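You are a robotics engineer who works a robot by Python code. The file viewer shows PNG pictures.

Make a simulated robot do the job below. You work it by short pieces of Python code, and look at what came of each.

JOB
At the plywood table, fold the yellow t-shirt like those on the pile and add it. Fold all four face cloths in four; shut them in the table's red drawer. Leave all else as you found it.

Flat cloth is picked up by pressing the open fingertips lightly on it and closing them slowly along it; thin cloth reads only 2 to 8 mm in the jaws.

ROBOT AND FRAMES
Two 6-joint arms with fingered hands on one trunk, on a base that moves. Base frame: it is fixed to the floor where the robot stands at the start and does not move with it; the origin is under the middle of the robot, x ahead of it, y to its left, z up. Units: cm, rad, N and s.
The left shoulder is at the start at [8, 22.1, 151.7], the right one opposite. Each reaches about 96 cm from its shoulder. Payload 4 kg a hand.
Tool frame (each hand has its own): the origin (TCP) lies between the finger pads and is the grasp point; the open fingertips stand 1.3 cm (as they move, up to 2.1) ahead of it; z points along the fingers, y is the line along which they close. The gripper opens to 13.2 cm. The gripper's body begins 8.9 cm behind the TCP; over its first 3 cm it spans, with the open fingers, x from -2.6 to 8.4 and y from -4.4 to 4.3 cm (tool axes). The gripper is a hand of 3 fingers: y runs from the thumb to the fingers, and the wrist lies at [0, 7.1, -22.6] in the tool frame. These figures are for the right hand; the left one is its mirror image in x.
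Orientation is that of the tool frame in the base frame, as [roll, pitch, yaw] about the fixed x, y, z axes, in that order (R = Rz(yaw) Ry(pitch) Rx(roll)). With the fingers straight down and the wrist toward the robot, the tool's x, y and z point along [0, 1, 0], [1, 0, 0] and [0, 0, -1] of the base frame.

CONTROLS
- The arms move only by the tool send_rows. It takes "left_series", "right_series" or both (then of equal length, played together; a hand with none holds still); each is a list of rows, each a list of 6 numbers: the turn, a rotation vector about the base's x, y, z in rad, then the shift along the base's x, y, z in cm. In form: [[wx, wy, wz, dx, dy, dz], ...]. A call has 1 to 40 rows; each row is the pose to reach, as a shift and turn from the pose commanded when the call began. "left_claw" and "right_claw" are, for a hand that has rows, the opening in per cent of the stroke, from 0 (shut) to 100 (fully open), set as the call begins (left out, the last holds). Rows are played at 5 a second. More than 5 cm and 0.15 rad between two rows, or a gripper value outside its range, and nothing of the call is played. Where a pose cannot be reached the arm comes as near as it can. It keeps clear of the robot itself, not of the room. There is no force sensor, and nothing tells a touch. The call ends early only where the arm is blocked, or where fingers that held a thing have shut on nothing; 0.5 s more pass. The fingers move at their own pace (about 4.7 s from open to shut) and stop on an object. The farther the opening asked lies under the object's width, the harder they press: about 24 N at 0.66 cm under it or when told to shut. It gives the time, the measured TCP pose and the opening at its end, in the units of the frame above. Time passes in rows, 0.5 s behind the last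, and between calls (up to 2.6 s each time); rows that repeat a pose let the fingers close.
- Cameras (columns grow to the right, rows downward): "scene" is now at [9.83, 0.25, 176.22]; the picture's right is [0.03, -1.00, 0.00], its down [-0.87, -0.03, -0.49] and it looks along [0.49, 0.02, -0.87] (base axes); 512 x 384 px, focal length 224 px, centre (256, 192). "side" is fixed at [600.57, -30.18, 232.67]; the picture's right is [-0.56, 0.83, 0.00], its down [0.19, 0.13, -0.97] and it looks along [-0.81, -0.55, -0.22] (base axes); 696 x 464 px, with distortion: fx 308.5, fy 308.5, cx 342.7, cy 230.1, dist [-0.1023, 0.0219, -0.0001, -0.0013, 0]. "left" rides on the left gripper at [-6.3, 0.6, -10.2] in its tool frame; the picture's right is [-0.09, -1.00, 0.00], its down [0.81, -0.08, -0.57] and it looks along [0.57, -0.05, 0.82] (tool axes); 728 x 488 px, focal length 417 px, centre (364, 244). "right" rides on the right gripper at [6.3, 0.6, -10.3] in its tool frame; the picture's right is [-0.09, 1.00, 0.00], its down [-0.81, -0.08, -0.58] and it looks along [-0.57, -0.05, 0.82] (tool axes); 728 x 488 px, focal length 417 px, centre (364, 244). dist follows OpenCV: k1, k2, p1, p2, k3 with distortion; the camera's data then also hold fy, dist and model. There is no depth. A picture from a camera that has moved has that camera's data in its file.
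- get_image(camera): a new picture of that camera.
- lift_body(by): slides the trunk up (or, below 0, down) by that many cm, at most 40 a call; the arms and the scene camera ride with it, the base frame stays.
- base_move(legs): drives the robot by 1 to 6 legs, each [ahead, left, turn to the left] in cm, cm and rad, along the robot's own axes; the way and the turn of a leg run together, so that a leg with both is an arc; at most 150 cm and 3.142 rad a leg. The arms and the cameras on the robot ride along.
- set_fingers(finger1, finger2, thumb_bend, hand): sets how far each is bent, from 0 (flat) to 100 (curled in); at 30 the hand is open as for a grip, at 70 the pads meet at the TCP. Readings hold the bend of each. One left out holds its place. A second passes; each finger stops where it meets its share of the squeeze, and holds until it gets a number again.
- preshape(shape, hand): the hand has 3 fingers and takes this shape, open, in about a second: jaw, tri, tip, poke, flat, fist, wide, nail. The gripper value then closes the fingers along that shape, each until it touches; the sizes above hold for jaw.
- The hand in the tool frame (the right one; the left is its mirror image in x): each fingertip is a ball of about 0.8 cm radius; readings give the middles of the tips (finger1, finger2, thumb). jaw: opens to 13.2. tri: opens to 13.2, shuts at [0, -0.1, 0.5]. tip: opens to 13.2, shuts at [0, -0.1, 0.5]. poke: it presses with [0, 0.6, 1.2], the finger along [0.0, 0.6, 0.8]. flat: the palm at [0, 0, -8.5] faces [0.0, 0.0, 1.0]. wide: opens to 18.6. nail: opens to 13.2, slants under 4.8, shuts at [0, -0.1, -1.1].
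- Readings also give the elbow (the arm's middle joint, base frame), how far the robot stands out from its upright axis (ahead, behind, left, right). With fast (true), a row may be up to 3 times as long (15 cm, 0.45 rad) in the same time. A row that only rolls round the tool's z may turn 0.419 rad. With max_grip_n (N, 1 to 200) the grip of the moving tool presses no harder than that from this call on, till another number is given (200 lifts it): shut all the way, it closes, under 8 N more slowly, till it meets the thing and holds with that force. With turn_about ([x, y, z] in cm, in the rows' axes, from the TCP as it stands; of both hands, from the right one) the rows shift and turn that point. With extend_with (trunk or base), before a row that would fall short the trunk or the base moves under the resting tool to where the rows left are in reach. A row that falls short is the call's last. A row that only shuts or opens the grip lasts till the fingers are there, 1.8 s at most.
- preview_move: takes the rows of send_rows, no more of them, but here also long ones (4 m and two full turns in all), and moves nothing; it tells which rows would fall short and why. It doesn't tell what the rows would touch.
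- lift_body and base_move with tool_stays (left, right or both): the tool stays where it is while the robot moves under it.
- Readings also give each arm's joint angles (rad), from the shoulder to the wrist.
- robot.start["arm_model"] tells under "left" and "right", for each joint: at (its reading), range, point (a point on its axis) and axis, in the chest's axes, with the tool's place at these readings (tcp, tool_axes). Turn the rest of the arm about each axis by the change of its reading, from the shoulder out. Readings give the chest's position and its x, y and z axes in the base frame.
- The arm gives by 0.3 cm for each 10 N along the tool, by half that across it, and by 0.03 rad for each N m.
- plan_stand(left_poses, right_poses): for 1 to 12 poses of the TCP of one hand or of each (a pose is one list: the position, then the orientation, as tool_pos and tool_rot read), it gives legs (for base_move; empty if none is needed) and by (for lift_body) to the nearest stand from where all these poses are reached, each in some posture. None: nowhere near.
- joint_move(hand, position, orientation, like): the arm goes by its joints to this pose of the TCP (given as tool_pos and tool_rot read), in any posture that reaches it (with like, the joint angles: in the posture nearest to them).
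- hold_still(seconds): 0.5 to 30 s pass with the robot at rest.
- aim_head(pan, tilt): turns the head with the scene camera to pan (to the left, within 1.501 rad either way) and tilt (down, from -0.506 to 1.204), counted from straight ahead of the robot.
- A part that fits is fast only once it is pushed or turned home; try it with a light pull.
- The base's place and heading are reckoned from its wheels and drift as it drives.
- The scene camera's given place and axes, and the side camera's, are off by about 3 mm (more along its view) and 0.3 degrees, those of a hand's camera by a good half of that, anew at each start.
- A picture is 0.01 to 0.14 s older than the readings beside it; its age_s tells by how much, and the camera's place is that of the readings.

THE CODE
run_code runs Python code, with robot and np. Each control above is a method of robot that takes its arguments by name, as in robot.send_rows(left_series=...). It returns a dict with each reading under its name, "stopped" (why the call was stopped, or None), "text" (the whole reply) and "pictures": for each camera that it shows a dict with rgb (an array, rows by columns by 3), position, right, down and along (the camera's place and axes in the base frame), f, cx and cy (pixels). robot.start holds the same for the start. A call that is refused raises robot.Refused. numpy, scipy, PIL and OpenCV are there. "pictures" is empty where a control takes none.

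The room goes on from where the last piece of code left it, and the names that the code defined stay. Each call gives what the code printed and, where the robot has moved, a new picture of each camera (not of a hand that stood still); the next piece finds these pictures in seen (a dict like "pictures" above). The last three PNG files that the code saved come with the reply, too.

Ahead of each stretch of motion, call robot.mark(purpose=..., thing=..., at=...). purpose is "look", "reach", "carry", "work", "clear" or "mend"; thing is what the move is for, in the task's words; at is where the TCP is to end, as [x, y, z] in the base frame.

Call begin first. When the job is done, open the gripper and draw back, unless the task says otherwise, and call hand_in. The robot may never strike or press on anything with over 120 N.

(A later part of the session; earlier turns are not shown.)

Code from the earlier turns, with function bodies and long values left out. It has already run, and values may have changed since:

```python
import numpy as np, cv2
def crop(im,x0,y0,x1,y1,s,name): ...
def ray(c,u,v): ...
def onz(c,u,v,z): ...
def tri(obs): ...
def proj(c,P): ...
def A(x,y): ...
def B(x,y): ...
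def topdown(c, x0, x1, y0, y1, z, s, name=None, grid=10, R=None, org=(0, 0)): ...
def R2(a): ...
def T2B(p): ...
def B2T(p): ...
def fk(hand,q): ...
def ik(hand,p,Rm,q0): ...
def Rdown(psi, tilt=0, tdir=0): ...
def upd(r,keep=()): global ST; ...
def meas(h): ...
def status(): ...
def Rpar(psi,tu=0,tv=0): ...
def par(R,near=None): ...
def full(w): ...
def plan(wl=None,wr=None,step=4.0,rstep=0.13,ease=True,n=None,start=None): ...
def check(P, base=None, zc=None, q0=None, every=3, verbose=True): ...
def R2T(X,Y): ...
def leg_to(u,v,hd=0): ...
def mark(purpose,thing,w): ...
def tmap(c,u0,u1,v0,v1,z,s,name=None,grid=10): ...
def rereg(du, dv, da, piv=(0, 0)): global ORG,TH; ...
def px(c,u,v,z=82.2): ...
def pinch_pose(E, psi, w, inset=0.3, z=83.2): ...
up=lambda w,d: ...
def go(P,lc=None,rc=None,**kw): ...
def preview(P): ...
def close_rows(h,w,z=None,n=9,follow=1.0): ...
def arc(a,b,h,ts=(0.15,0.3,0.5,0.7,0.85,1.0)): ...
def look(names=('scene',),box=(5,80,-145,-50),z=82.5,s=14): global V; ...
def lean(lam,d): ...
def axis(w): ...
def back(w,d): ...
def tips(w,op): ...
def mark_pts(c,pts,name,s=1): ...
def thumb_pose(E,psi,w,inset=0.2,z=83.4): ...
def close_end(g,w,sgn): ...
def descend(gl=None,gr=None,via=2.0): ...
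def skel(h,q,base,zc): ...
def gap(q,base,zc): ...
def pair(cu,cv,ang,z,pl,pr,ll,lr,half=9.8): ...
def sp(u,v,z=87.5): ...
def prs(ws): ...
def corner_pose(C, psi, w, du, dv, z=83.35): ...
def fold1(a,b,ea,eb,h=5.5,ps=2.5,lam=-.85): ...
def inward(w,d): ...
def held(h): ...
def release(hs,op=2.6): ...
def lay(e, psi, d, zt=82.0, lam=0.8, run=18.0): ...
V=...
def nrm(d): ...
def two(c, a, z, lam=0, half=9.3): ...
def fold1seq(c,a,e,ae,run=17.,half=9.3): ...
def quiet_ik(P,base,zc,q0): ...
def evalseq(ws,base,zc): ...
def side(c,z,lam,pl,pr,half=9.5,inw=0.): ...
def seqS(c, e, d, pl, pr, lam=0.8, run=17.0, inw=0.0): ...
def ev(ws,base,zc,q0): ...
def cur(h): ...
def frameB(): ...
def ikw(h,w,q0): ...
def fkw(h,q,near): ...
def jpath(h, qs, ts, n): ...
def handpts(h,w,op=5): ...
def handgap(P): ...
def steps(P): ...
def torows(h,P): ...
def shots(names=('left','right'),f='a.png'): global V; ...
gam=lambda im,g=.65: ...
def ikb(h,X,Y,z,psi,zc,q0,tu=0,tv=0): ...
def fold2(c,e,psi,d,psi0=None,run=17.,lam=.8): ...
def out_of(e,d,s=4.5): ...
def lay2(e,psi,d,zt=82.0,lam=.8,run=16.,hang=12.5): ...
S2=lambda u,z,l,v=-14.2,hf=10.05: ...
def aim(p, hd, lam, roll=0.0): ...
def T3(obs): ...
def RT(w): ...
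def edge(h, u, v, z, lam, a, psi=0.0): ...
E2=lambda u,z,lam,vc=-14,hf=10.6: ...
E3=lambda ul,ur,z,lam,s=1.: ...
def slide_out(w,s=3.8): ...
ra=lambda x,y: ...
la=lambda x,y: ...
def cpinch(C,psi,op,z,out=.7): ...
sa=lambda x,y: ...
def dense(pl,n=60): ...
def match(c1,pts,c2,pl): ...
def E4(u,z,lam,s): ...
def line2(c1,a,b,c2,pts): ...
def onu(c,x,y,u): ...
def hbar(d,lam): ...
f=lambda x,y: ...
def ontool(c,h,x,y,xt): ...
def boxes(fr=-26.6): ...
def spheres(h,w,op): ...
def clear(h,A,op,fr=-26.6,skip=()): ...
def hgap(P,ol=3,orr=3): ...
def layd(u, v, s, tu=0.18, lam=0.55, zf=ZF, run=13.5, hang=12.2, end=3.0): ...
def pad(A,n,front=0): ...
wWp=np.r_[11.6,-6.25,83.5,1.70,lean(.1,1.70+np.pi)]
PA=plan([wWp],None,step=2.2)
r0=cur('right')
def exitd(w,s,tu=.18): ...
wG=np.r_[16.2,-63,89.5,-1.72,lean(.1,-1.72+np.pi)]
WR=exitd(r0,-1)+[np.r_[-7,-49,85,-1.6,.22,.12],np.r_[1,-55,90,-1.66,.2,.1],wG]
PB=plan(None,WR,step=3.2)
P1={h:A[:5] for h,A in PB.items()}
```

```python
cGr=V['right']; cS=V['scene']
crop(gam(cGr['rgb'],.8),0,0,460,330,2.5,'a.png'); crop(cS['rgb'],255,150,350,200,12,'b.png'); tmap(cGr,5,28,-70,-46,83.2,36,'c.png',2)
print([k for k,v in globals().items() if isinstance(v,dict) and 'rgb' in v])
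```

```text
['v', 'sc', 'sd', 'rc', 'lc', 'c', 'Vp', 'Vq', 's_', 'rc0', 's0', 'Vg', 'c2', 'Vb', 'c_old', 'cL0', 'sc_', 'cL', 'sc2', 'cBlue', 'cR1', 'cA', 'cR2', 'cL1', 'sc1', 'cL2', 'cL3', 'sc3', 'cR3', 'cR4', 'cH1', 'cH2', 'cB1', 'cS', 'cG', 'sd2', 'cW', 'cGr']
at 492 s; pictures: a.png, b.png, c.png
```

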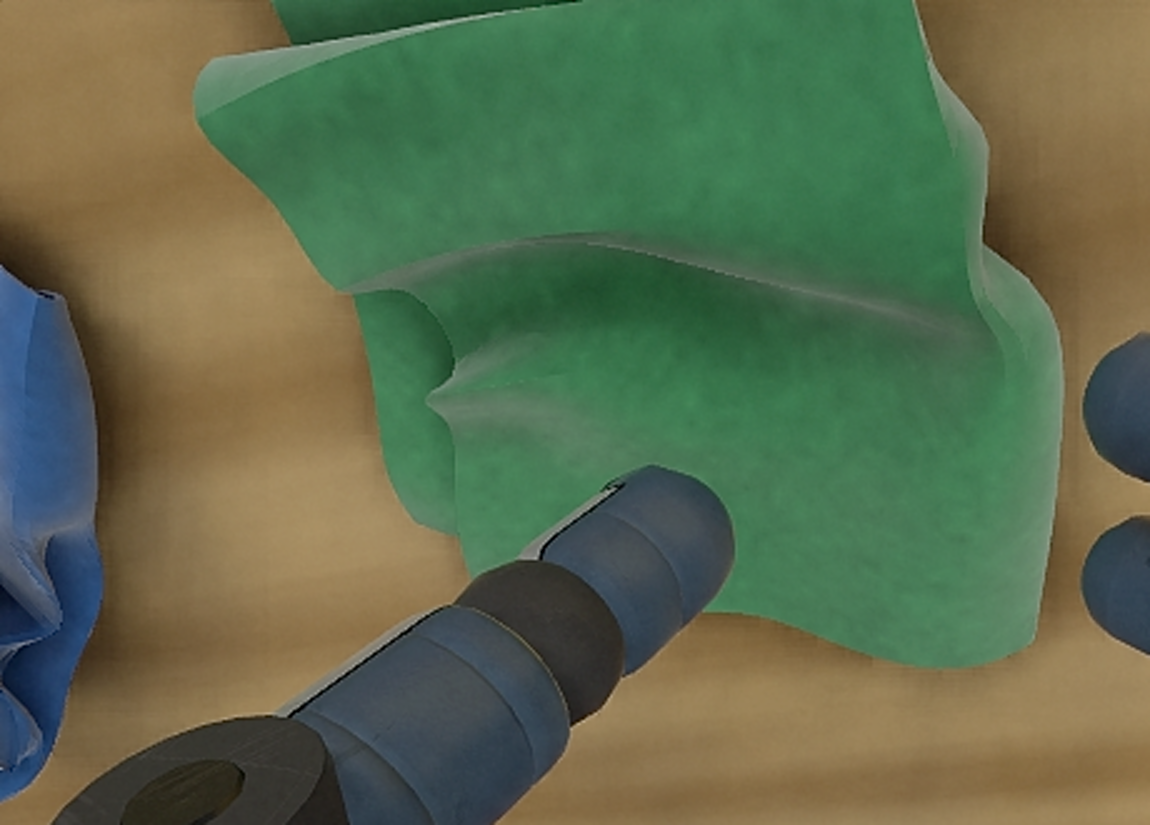

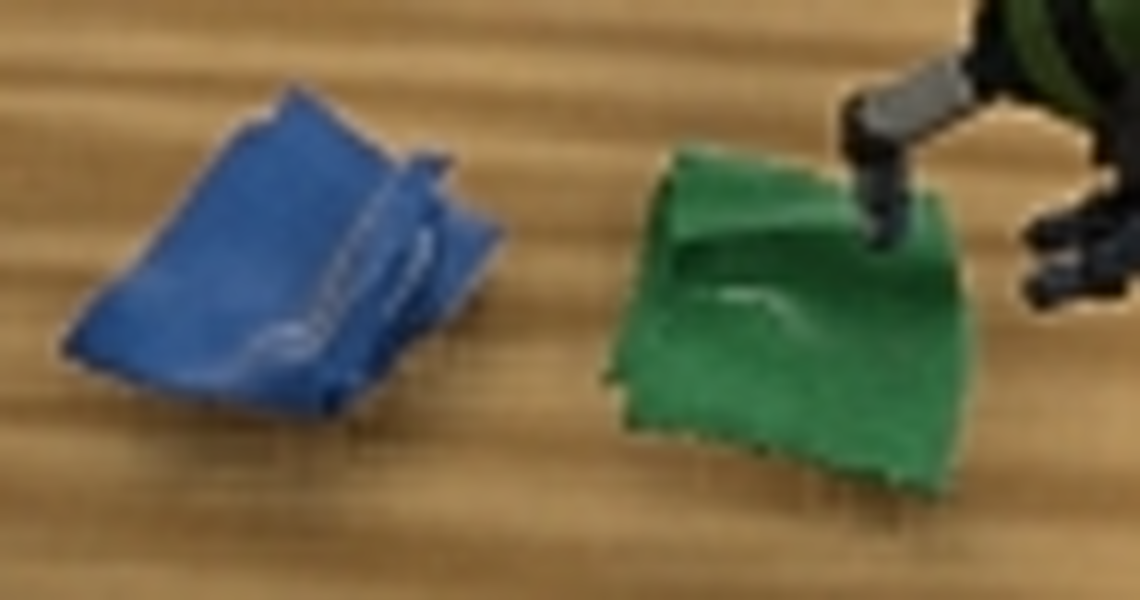

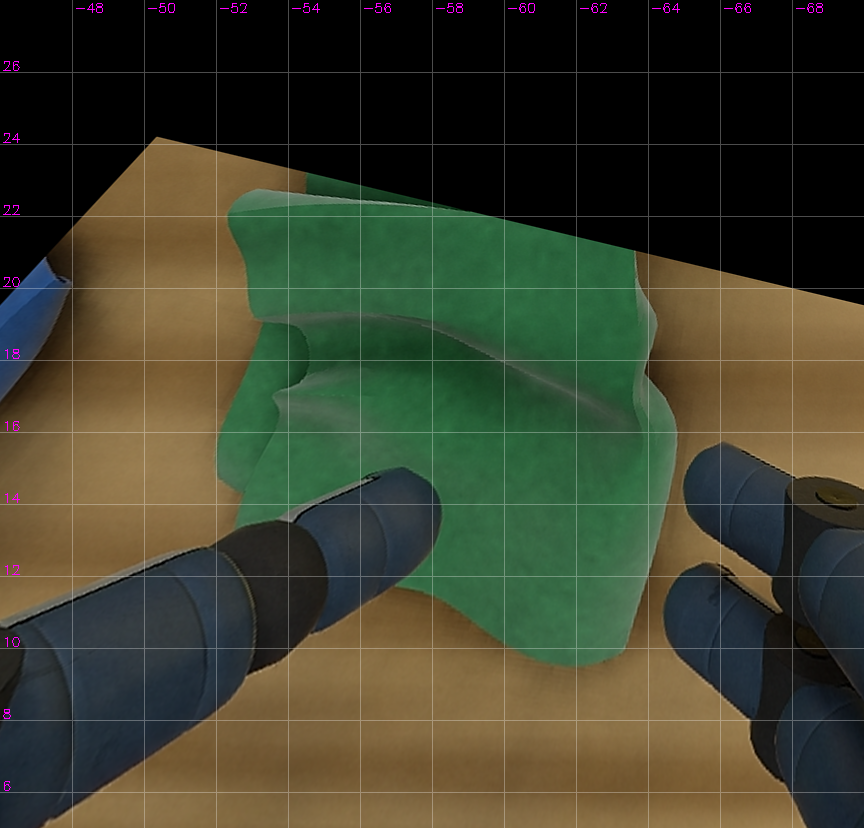

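```python
wGp=np.r_[16.2,-62.75,83.45,-1.72,lean(.1,-1.72+np.pi)]
Ll=layd(-7.6,-19.9,1,lam=.48,run=12.3,hang=11.2)
for w in Ll: w[3]=1.48
WL=[np.r_[11.4,-8,89.5,1.68,0.02,-.12],np.r_[8,-14,95.5,1.62,.1,-.2],np.r_[-1,-24,95,1.54,.18,-.3],np.r_[-7.6,-31,88.5,1.5,.18,-.35]]+Ll
Pl=plan(WL,None,step=3.0); n=len(Pl['left']); check(Pl,every=3); clear('left',Pl['left'][4:],2.5)
Pr=plan(None,[wGp],step=2.2); P={'left':Pl['left'],'right':pad(Pr['right'],n)}; print(len(Pr['right']),hgap(P)); preview(P)
```

```text
l 0 [11.6  -6.39 84.45  1.7   0.01 -0.1 ] [ 0.23  0.4   1.15  0.8  -1.63  1.48] e 0.00 m 0.37
l 3 [10.97 -9.19 91.53  1.67  0.03 -0.14] [ 0.19  0.36  1.41  0.85 -1.76  1.64] e 0.00 m 0.24
l 6 [  7.08 -15.25  95.49   1.61   0.11  -0.21] [ 0.12  0.22  1.7   0.95 -1.78  1.72] e 0.00 m 0.23
l 9 [  1.23 -21.66  95.21   1.56   0.17  -0.28] [ 0.01  0.03  1.9   0.99 -1.68  1.72] e 0.00 m 0.33
l 12 [ -4.6  -27.59  93.2    1.52   0.18  -0.32] [-0.14 -0.13  1.99  0.99 -1.53  1.72] e 0.00 m 0.48
l 15 [ -7.6  -31.42  86.58   1.49   0.18  -0.36] [-0.26 -0.2   1.85  1.01 -1.33  1.58] e 0.00 m 0.68
l 18 [ -7.6  -32.02  77.98   1.48   0.18  -0.4 ] [-0.25 -0.16  1.54  1.13 -1.21  1.3 ] e 0.00 m 0.79
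l 21 [ -7.6  -25.24  72.63   1.48   0.18  -0.5 ] [ 0.03 -0.1   1.26  1.23 -1.41  0.96] e 0.00 m 0.59
l 24 [ -7.6  -19.9   70.45   1.48   0.18  -0.48] [ 0.19 -0.05  1.15  1.16 -1.52  0.85] e 0.00 m 0.49
left n 25 worst 0.00 margin 0.21 maxdq 0.18 elbow z 106
left clear {'table': (1.4, 20, 13), 'wallL': (0.8, 20, 15), 'wallR': (17.9, 14, 9), 'front': (11.6, 18, 17), 'floor': (0.6, 20, 0), 'bar': (17.7, 19, 12)}
5 [45. 45. 44. 43. 42. 41. 40. 38. 37. 36. 35. 34. 34. 33. 33. 32. 32. 32. 32. 35. 37. 39. 41. 42. 43.]
every row is in reach
at 492 s; pictures: scene, side
```

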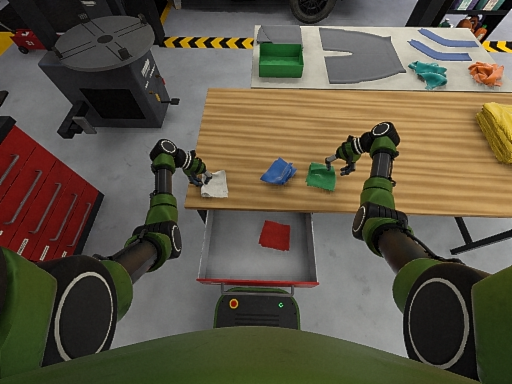

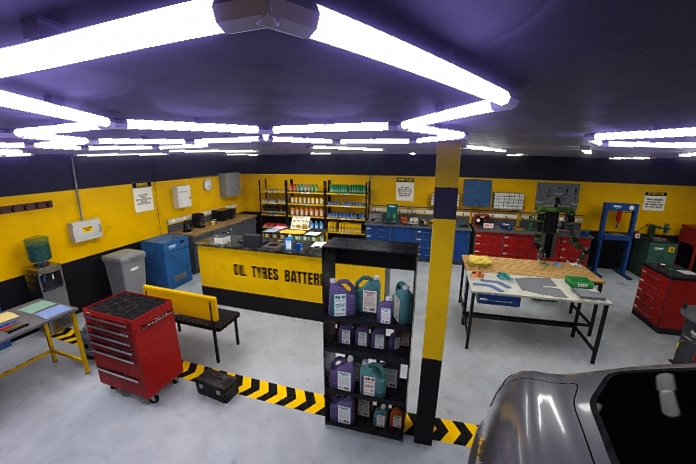

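```python
mark('carry','white face cloth',Ll[-1]); go({h:A[:15] for h,A in P.items()}); status(); print(held('left'))
shots(('right','left')); crop(V['scene']['rgb'],200,150,330,260,8,'b.png')
```

```text
t 495.8 base(T) [-48.52 -31.32] 0.005 chest z 143.51
left T [ -7.59 -30.73  89.42] psi 1.50 tilt [ 0.18 -0.34] w 0.0 dz cmd 0.06 q [-0.24 -0.2   1.94  0.99 -1.39  1.65]
right T [ 16.2  -62.84  83.71] psi -1.72 tilt [0.02 0.1 ] w 4.08 dz cmd 0.26 q [ 0.33  0.63  0.75  0.78 -1.56  1.32]
[0.42 0.5 ]
at 496 s; pictures: scene, right, left, side, a.png, b.png
```

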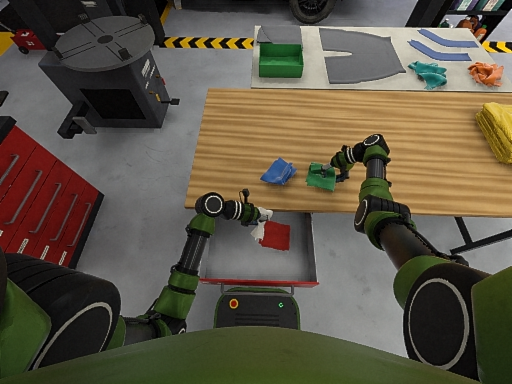

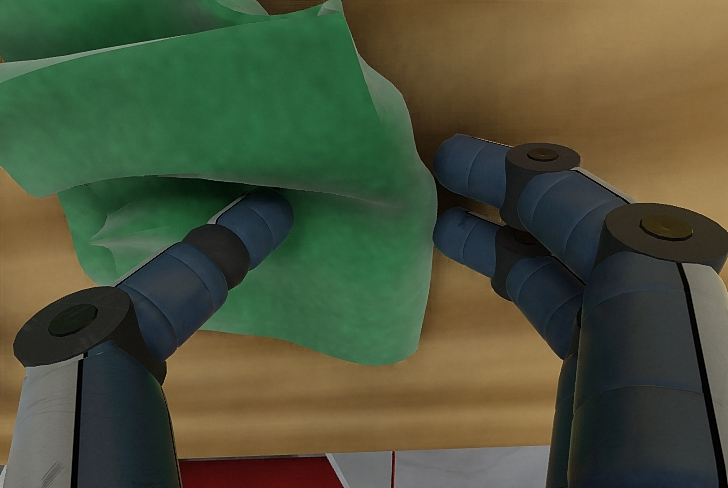

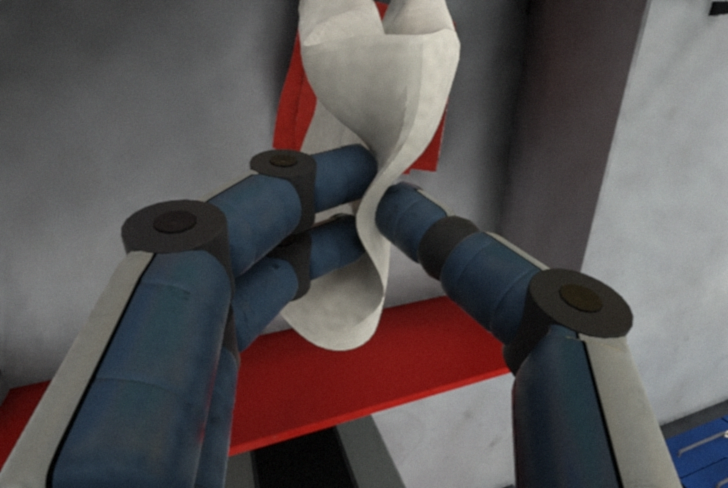

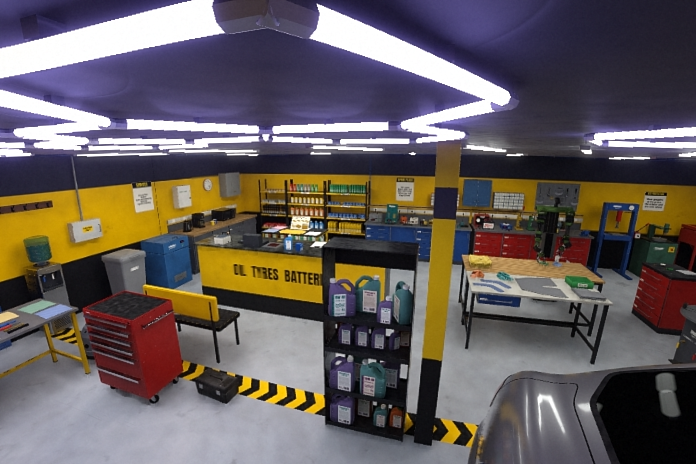

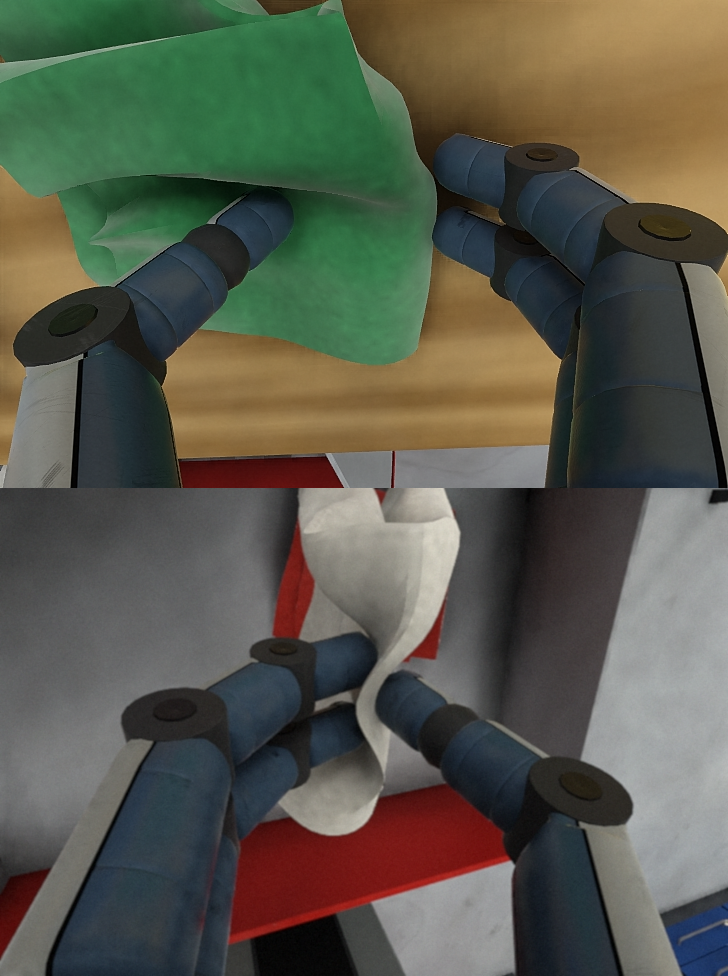

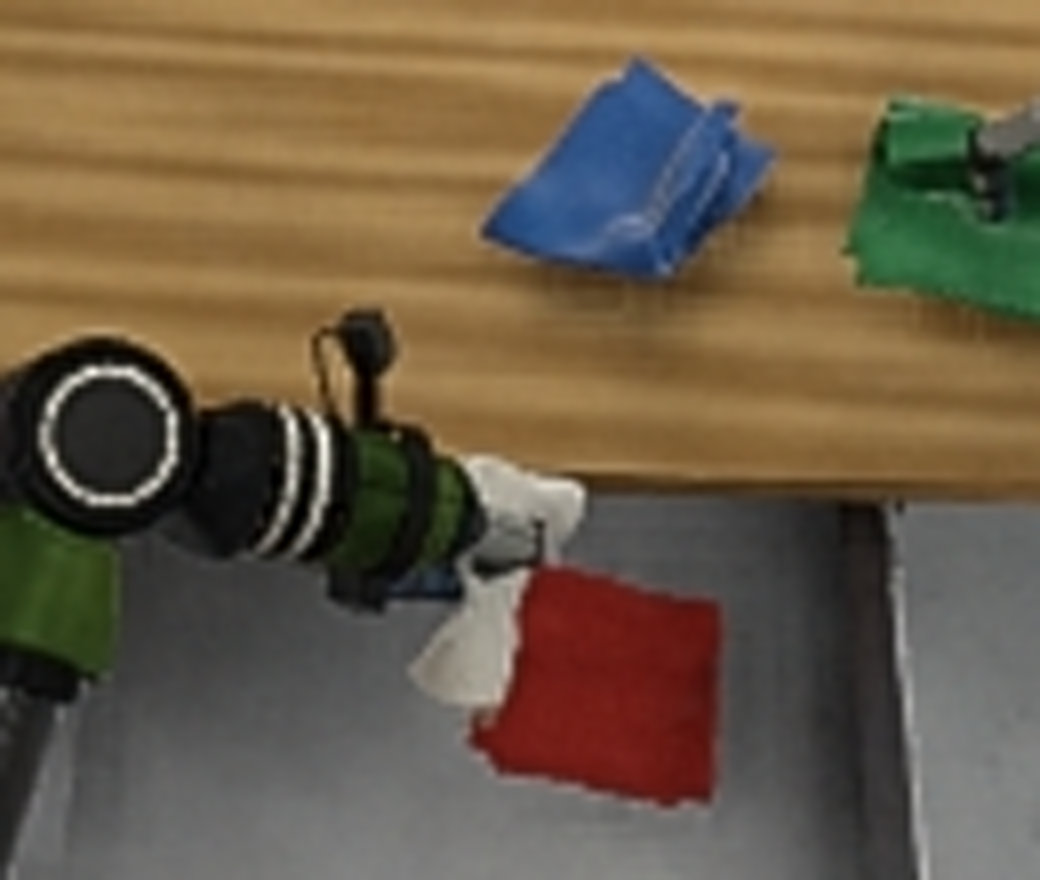

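```python
Ll=layd(-7.6,-19.9,1,lam=.48,run=9.8,hang=11.2)
for w in Ll: w[3]=1.48
Pl=plan(Ll,None,step=2.6); n=len(Pl['left']); clear('left',Pl['left'],2.5)
P={'left':Pl['left'],'right':np.repeat([wGp],n,0)}
if preview(P):
    mark('carry','white face cloth',Ll[-1]); go(P,rc=0); status(); print(held('left'),held('right'))
    shots(('right','left')); tmap(V['scene'],-30,10,-60,-5,68.3,16,'b.png',5)
```

```text
left clear {'table': (1.4, 11, 13), 'wallL': (0.8, 11, 15), 'wallR': (20.2, 4, 9), 'front': (11.7, 9, 17), 'floor': (0.6, 11, 0), 'bar': (17.7, 11, 12)}
every row is in reach
t 500.3 base(T) [-48.52 -31.32] 0.005 chest z 143.51
left T [ -7.63 -19.88  70.51] psi 1.48 tilt [ 0.18 -0.48] w 0.0 dz cmd 0.06 q [ 0.2  -0.06  1.16  1.15 -1.52  0.85]
right T [ 16.2  -62.79  83.59] psi -1.72 tilt [0.02 0.1 ] w 0.0 dz cmd 0.14 q [ 0.33  0.64  0.75  0.79 -1.56  1.31]
[0.42 0.5 ] [0.38 0.57]
at 500 s; pictures: scene, right, left, side, a.png, b.png
```

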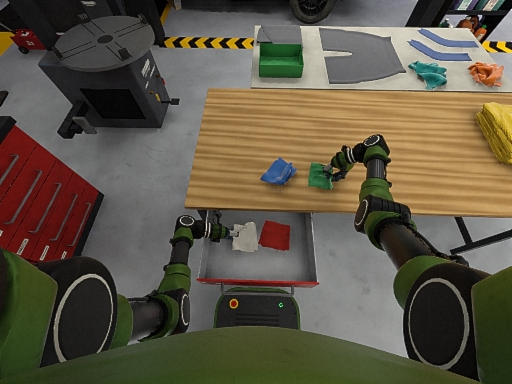

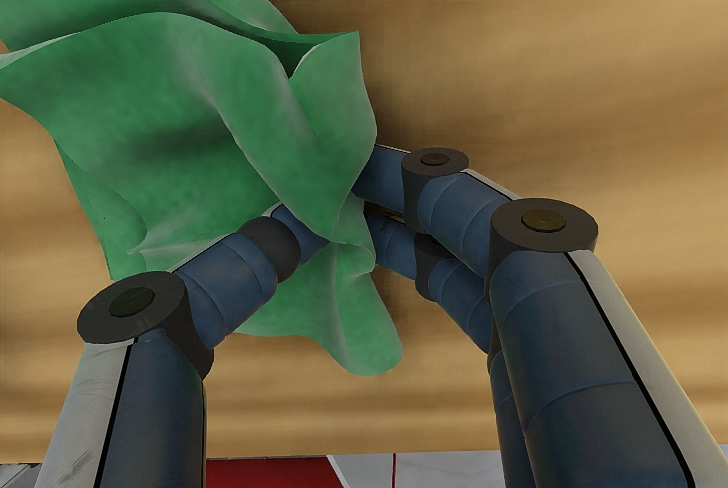

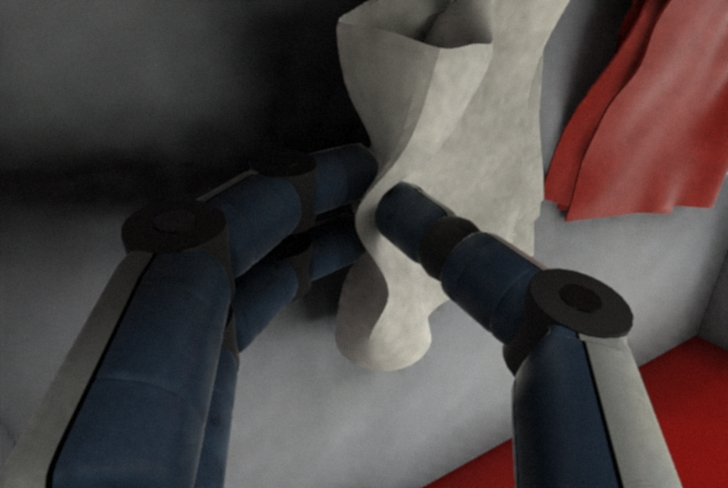

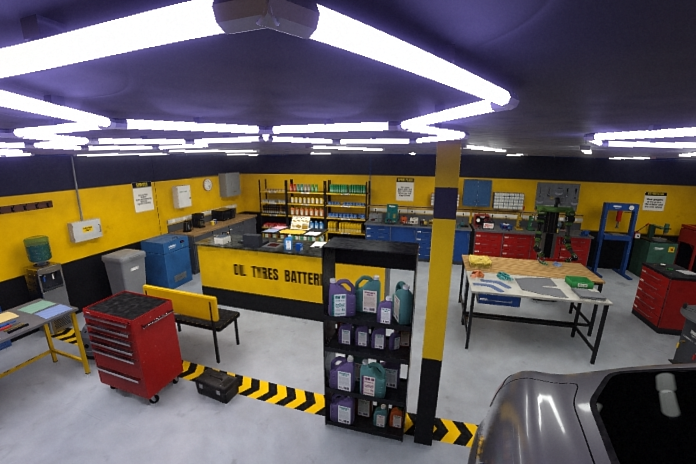

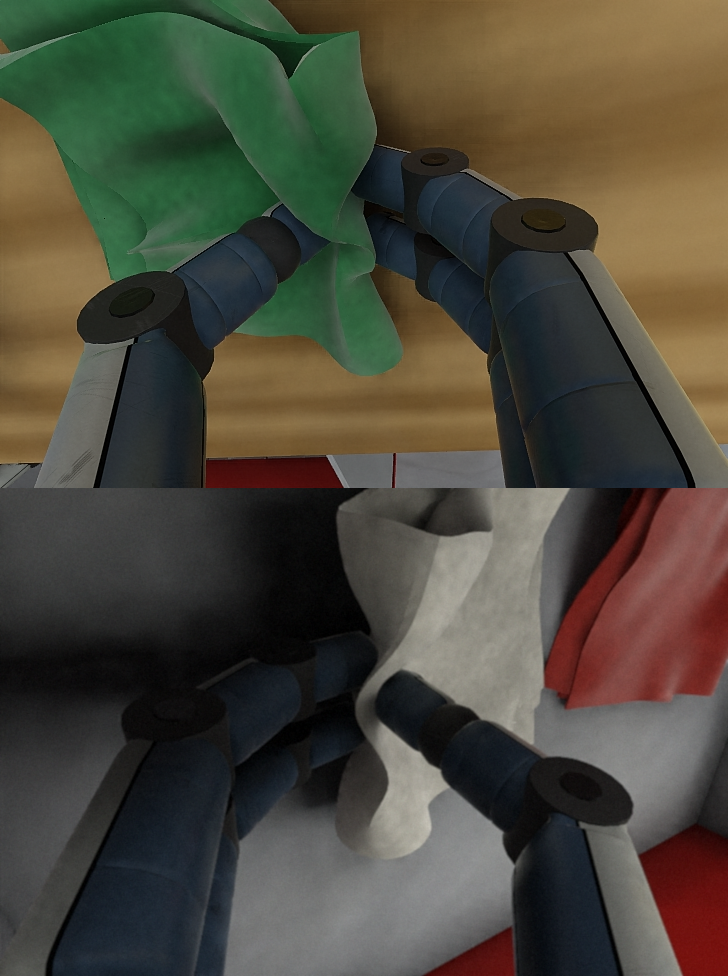

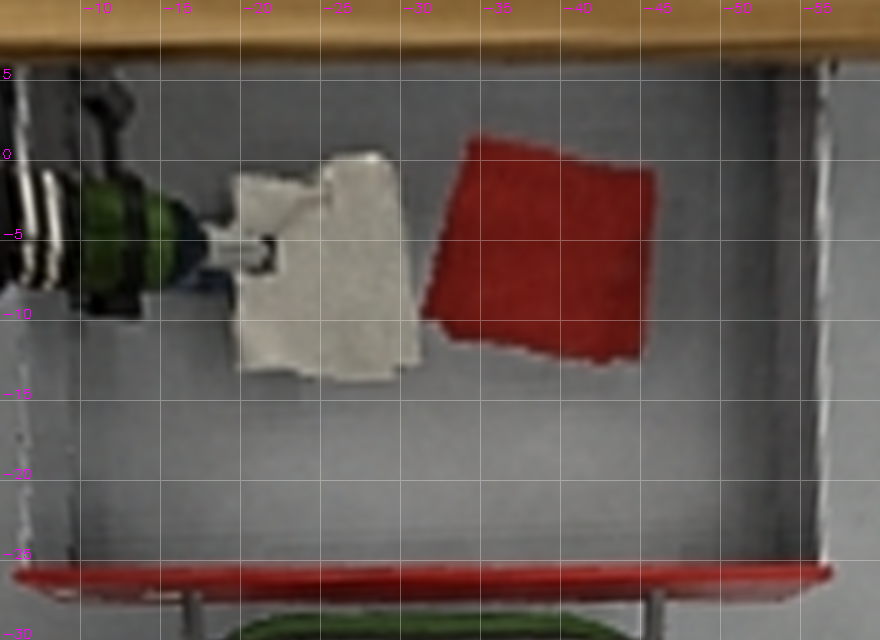

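```python
l0=cur('left')
wB=np.r_[13.6,-37.2,89.5,2.6,lean(.1,2.6+np.pi)]
ex=exitd(l0,1); ex[1][1]-=.2; ex[2][1]-=.3
WL=ex+[np.r_[-7,-18,86,1.65,.2,-.12],np.r_[2,-26,91,2.1,.18,-.1],wB]
Pl=plan(WL,None,step=3.2,rstep=.12); check(Pl,every=3); clear('left',Pl['left'],2.6)
Lg=layd(-19.9,-42.6,-1,tu=0.03,lam=.48,run=11,hang=11.2)
WR=[np.r_[16,-61,89.5,-1.7,0.02,.12],np.r_[11,-57,95.5,-1.66,.08,.18],np.r_[-3,-47,94,-1.6,.12,.3],np.r_[-16.5,-35,88,-1.57,.08,.36]]+Lg
Pr=plan(None,WR,step=3.2); check(Pr,every=3); clear('right',Pr['right'][4:],2.6)
n=max(len(Pl['left']),len(Pr['right'])); P={'left':pad(Pl['left'],n),'right':pad(Pr['right'],n)}; print(hgap(P)); preview(P)
```

```text
l 0 [ -7.6  -19.15  70.45   1.48   0.18  -0.44] [ 0.2  -0.06  1.18  1.12 -1.51  0.87] e 0.00 m 0.50
l 3 [ -7.75 -16.32  73.38   1.48   0.18  -0.18] [ 0.12 -0.17  1.5   0.88 -1.45  1.11] e 0.00 m 0.56
l 6 [ -7.57 -16.9   82.44   1.55   0.19  -0.13] [ 0.07 -0.24  1.84  0.84 -1.52  1.39] e 0.00 m 0.48
l 9 [ -3.94 -20.93  89.11   1.83   0.19  -0.11] [-0.09 -0.2   1.99  0.76 -1.36  1.86] e 0.00 m 0.57
l 12 [  2.76 -26.71  91.     2.14   0.18  -0.1 ] [-0.26 -0.02  1.87  0.54 -1.15  2.32] e 0.00 m 0.69
l 15 [  9.36 -32.99  90.61   2.43   0.13  -0.07] [-0.4   0.2   1.61  0.26 -1.    2.77] e 0.00 m 0.23
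l 18 [ 13.6  -37.2   89.5    2.6    0.09  -0.05] [-0.46  0.38  1.34  0.11 -0.92  3.  ] e 0.80 m 0.00
left n 19 worst 0.80 margin 0.00 maxdq 0.17 elbow z 106
left clear {'table': (1.4, 0, 13), 'wallL': (0.9, 3, 2), 'wallR': (18.1, 18, 8), 'front': (12.1, 0, 17), 'floor': (0.6, 0, 0), 'bar': (17.8, 0, 12)}
r 0 [ 16.19 -62.55  84.45  -1.72   0.02   0.1 ] [ 0.33  0.62  0.79  0.78 -1.58  1.34] e 0.00 m 0.42
r 3 [ 15.11 -59.89  92.01  -1.69   0.03   0.14] [ 0.3   0.52  1.17  0.85 -1.77  1.53] e 0.00 m 0.23
r 6 [  8.64 -55.27  95.43  -1.65   0.09   0.2 ] [ 0.28  0.3   1.59  0.96 -1.87  1.65] e 0.00 m 0.14
r 9 [  1.09 -50.04  94.65  -1.61   0.12   0.27] [ 0.25  0.07  1.84  1.03 -1.85  1.68] e 0.00 m 0.16
r 12 [ -6.1  -44.44  93.31  -1.59   0.12   0.32] [ 0.15 -0.15  2.02  1.05 -1.76  1.68] e 0.00 m 0.24
r 15 [-12.73 -38.55  90.81  -1.57   0.1    0.34] [-0.02 -0.34  2.1   1.04 -1.58  1.67] e 0.00 m 0.43
r 18 [-18.03 -33.5   85.5   -1.57   0.06   0.37] [-0.24 -0.44  2.    1.05 -1.32  1.64] e 0.00 m 0.56
r 21 [-19.9  -32.42  77.11  -1.57   0.03   0.44] [-0.24 -0.41  1.7   1.2  -1.22  1.39] e 0.00 m 0.74
r 24 [-19.9  -39.74  71.58  -1.57   0.03   0.5 ] [ 0.17 -0.33  1.43  1.17 -1.53  1.05] e 0.00 m 0.48
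r 26 [-19.9  -42.6   70.45  -1.57   0.03   0.48] [ 0.29 -0.31  1.39  1.1  -1.61  0.99] e 0.00 m 0.40
right n 27 worst 0.00 margin 0.14 maxdq 0.17 elbow z 106
right clear {'table': (10.5, 0, 4), 'wallL': (19.4, 16, 9), 'wallR': (1.0, 22, 15), 'front': (2.4, 22, 12), 'floor': (0.7, 22, 4), 'bar': (7.9, 20, 6)}
[44. 45. 45. 43. 41. 38. 34. 30. 25. 20. 16. 13. 12. 12. 12. 12. 12. 13. 15. 18. 19. 20. 21. 23. 24. 25. 25.]
every row is in reach
at 500 s; pictures: scene, side
```

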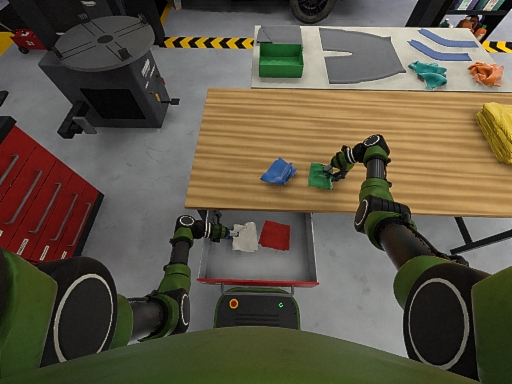

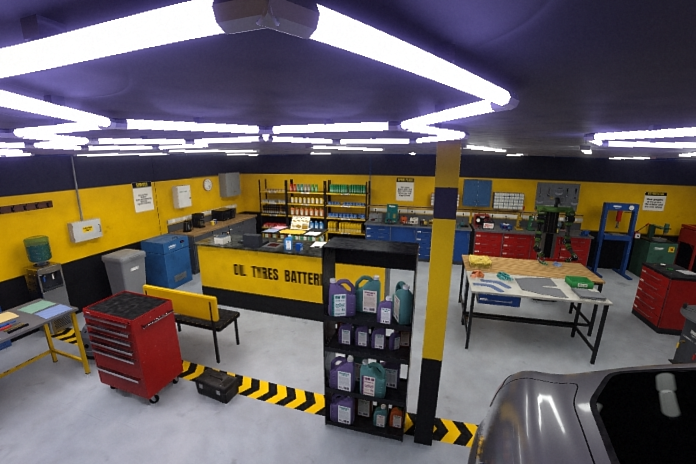

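```python
wB=np.r_[13.6,-37.2,89.5,2.5,lean(.1,2.5+np.pi)]
WL=ex+[np.r_[-7,-18,86,1.65,.2,-.12],np.r_[2,-26,91,2.05,.18,-.1],wB]
Pl=plan(WL,None,step=3.2,rstep=.12,n=19)
WR1=WR[:3]+[np.r_[-17.5,-34.5,87.5,-1.57,.06,.36]]
Pr=plan(None,WR1,step=3.2,n=19)
P={'left':Pl['left'],'right':Pr['right']}; print(hgap(P)); check(P,verbose=False); steps(P)
if preview(P):
    mark('clear','white face cloth',ex[-1]); release(('left',),2.6)
    go({h:A[:5] for h,A in P.items()})
    mark('carry','green face cloth',Lg[-1]); go({h:A[5:] for h,A in P.items()},lc=4.1/.132); status(); print(held('right'))
    shots(('right','left')); crop(V['scene']['rgb'],190,150,340,290,7,'b.png')
```

```text
[44. 45. 45. 43. 41. 38. 34. 30. 24. 20. 15. 13. 12. 12. 12. 12. 13. 14. 15.]
left n 19 worst 0.00 margin 0.10 maxdq 0.17 elbow z 106
right n 19 worst 0.00 margin 0.14 maxdq 0.17 elbow z 106
left max step 3.04 cm 0.114 rad
right max step 3.12 cm 0.036 rad
every row is in reach
open [2.65]
t 507.8 base(T) [-48.52 -31.32] 0.005 chest z 143.51
left T [ 13.53 -37.21  89.47] psi 2.50 tilt [ 0.08 -0.06] w 4.05 dz cmd -0.03 q [-0.45  0.38  1.34  0.18 -0.94  2.89]
right T [-17.52 -34.55  87.55] psi -1.57 tilt [0.07 0.36] w 0.0 dz cmd 0.05 q [-0.2  -0.43  2.07  1.03 -1.38  1.68]
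[0.38 0.57]
at 508 s; pictures: scene, right, left, side, a.png, b.png
```

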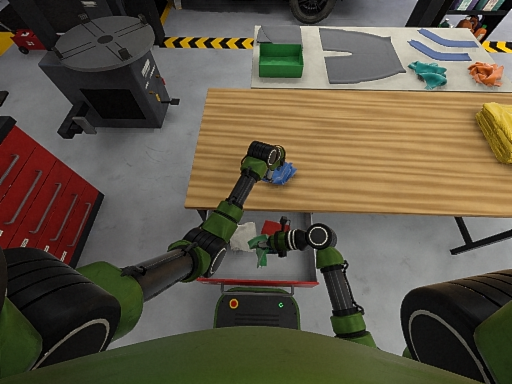

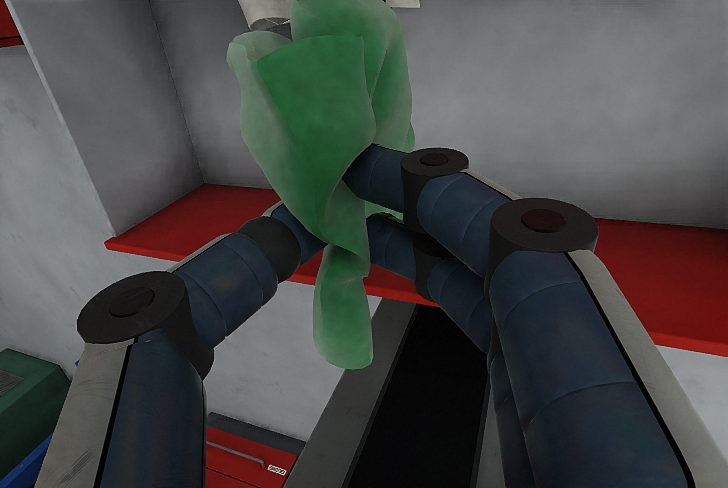

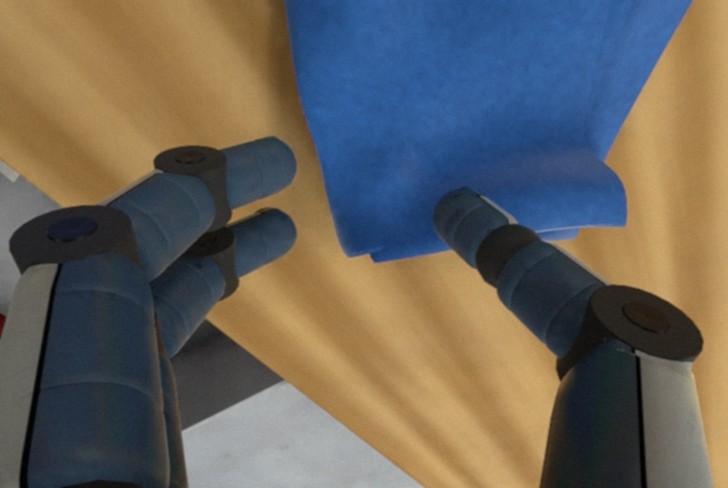

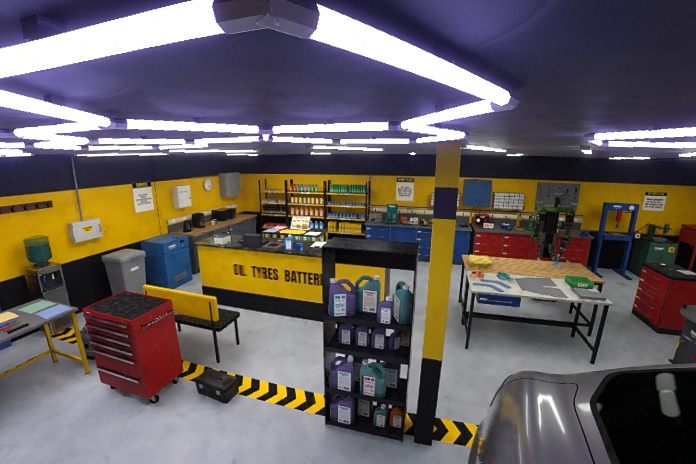

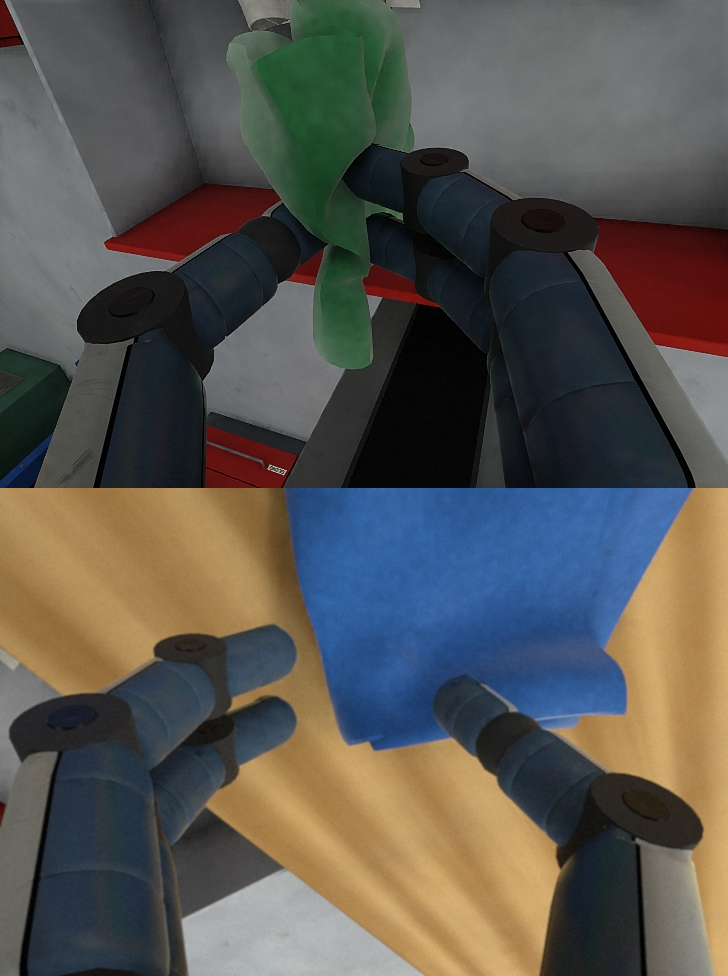

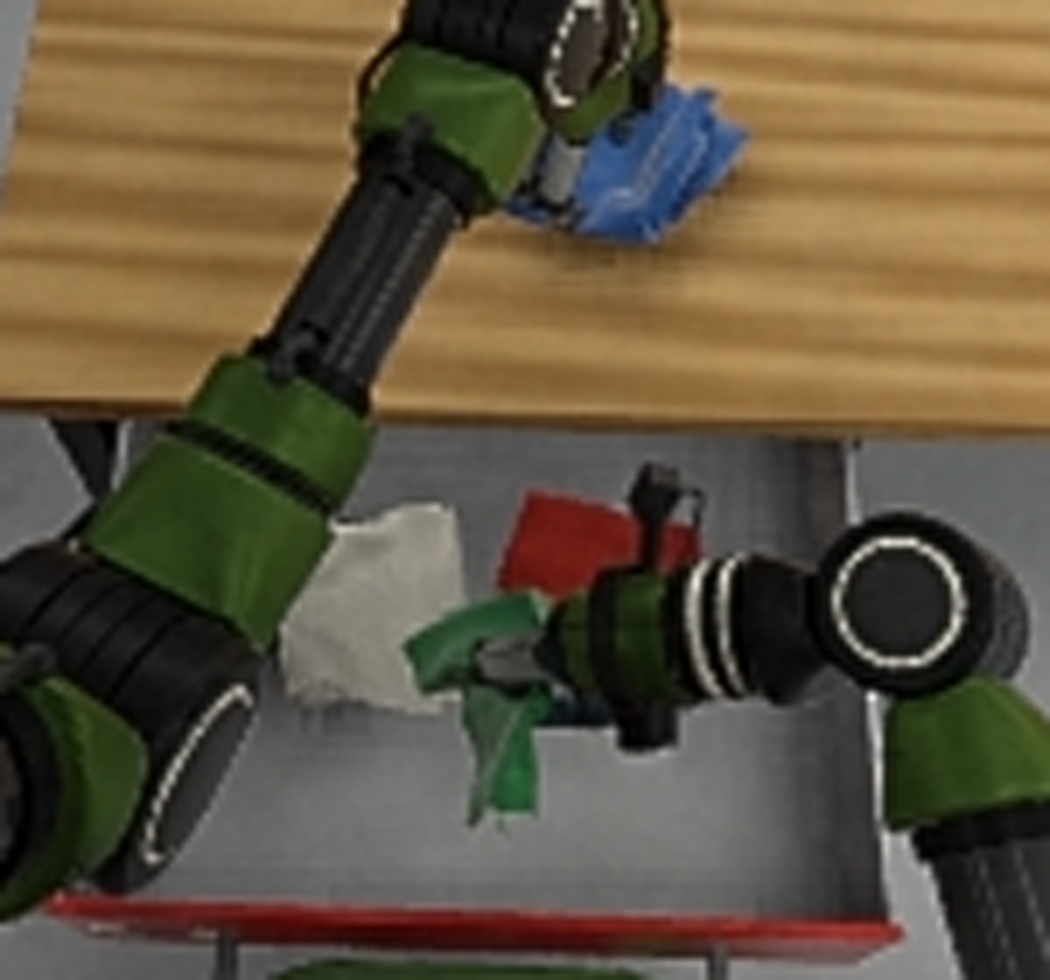

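```python
cBl=V['left']; tmap(cBl,6,30,-52,-26,82.8,34,'a.png',2)
print([px(cBl,*p,82.8).round(1) for p in ((286,3),(298,90),(322,170),(347,256),(380,262))])
```

```text
[array([ 14.3, -32. ,  82.8]), array([ 12.9, -34.6,  82.8]), array([ 11.7, -37.9,  82.8]), array([ 10.1, -42.5,  82.8]), array([ 11.2, -43.8,  82.8])]
at 508 s; pictures: a.png
```

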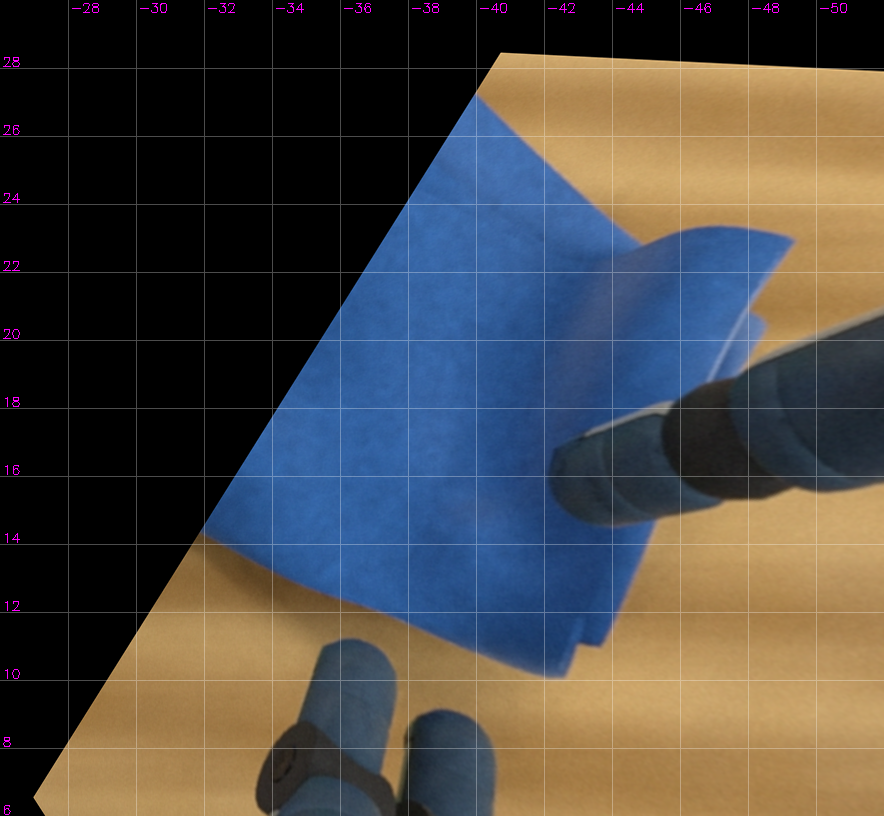

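```python
wBp=np.r_[14.05,-37.6,83.3,2.55,lean(.06,2.55+np.pi)]
Lg=layd(-19.4,-42.8,-1,tu=0.02,lam=.48,run=13.5,hang=11.4)
Pr=plan(None,[np.r_[-19,-30.8,84,-1.57,.04,.37]]+Lg,step=2.6); n=len(Pr['right']); clear('right',Pr['right'],2.6)
Pl=plan([wBp],None,step=2.0); check(Pl,verbose=False)
P={'left':pad(Pl['left'],n),'right':Pr['right']}; print(hgap(P))
if preview(P):
    mark('carry','green face cloth',Lg[-1]); go(P); status(); print(held('right'))
    shots(('right','left')); tmap(V['scene'],-30,10,-60,-5,68.3,16,'b.png',5)
```

```text
right clear {'table': (11.5, 8, 13), 'wallL': (17.2, 4, 9), 'wallR': (0.9, 12, 15), 'front': (3.0, 12, 12), 'floor': (0.7, 12, 4), 'bar': (8.4, 9, 6)}
left n 6 worst 0.00 margin 0.05 maxdq 0.07 elbow z 110
[15. 15. 15. 16. 17. 18. 19. 20. 20. 21. 22. 23. 23.]
every row is in reach
t 513.4 base(T) [-48.52 -31.32] 0.005 chest z 143.51
left T [ 14.07 -37.53  83.62] psi 2.55 tilt [ 0.05 -0.03] w 3.97 dz cmd 0.32 q [-0.46  0.44  1.09  0.13 -0.78  2.95]
right T [-19.52 -42.8   70.53] psi -1.57 tilt [0.03 0.48] w 0.0 dz cmd 0.08 q [ 0.29 -0.29  1.38  1.1  -1.61  1.  ]
[0.38 0.38]
at 514 s; pictures: scene, right, left, side, a.png, b.png
```

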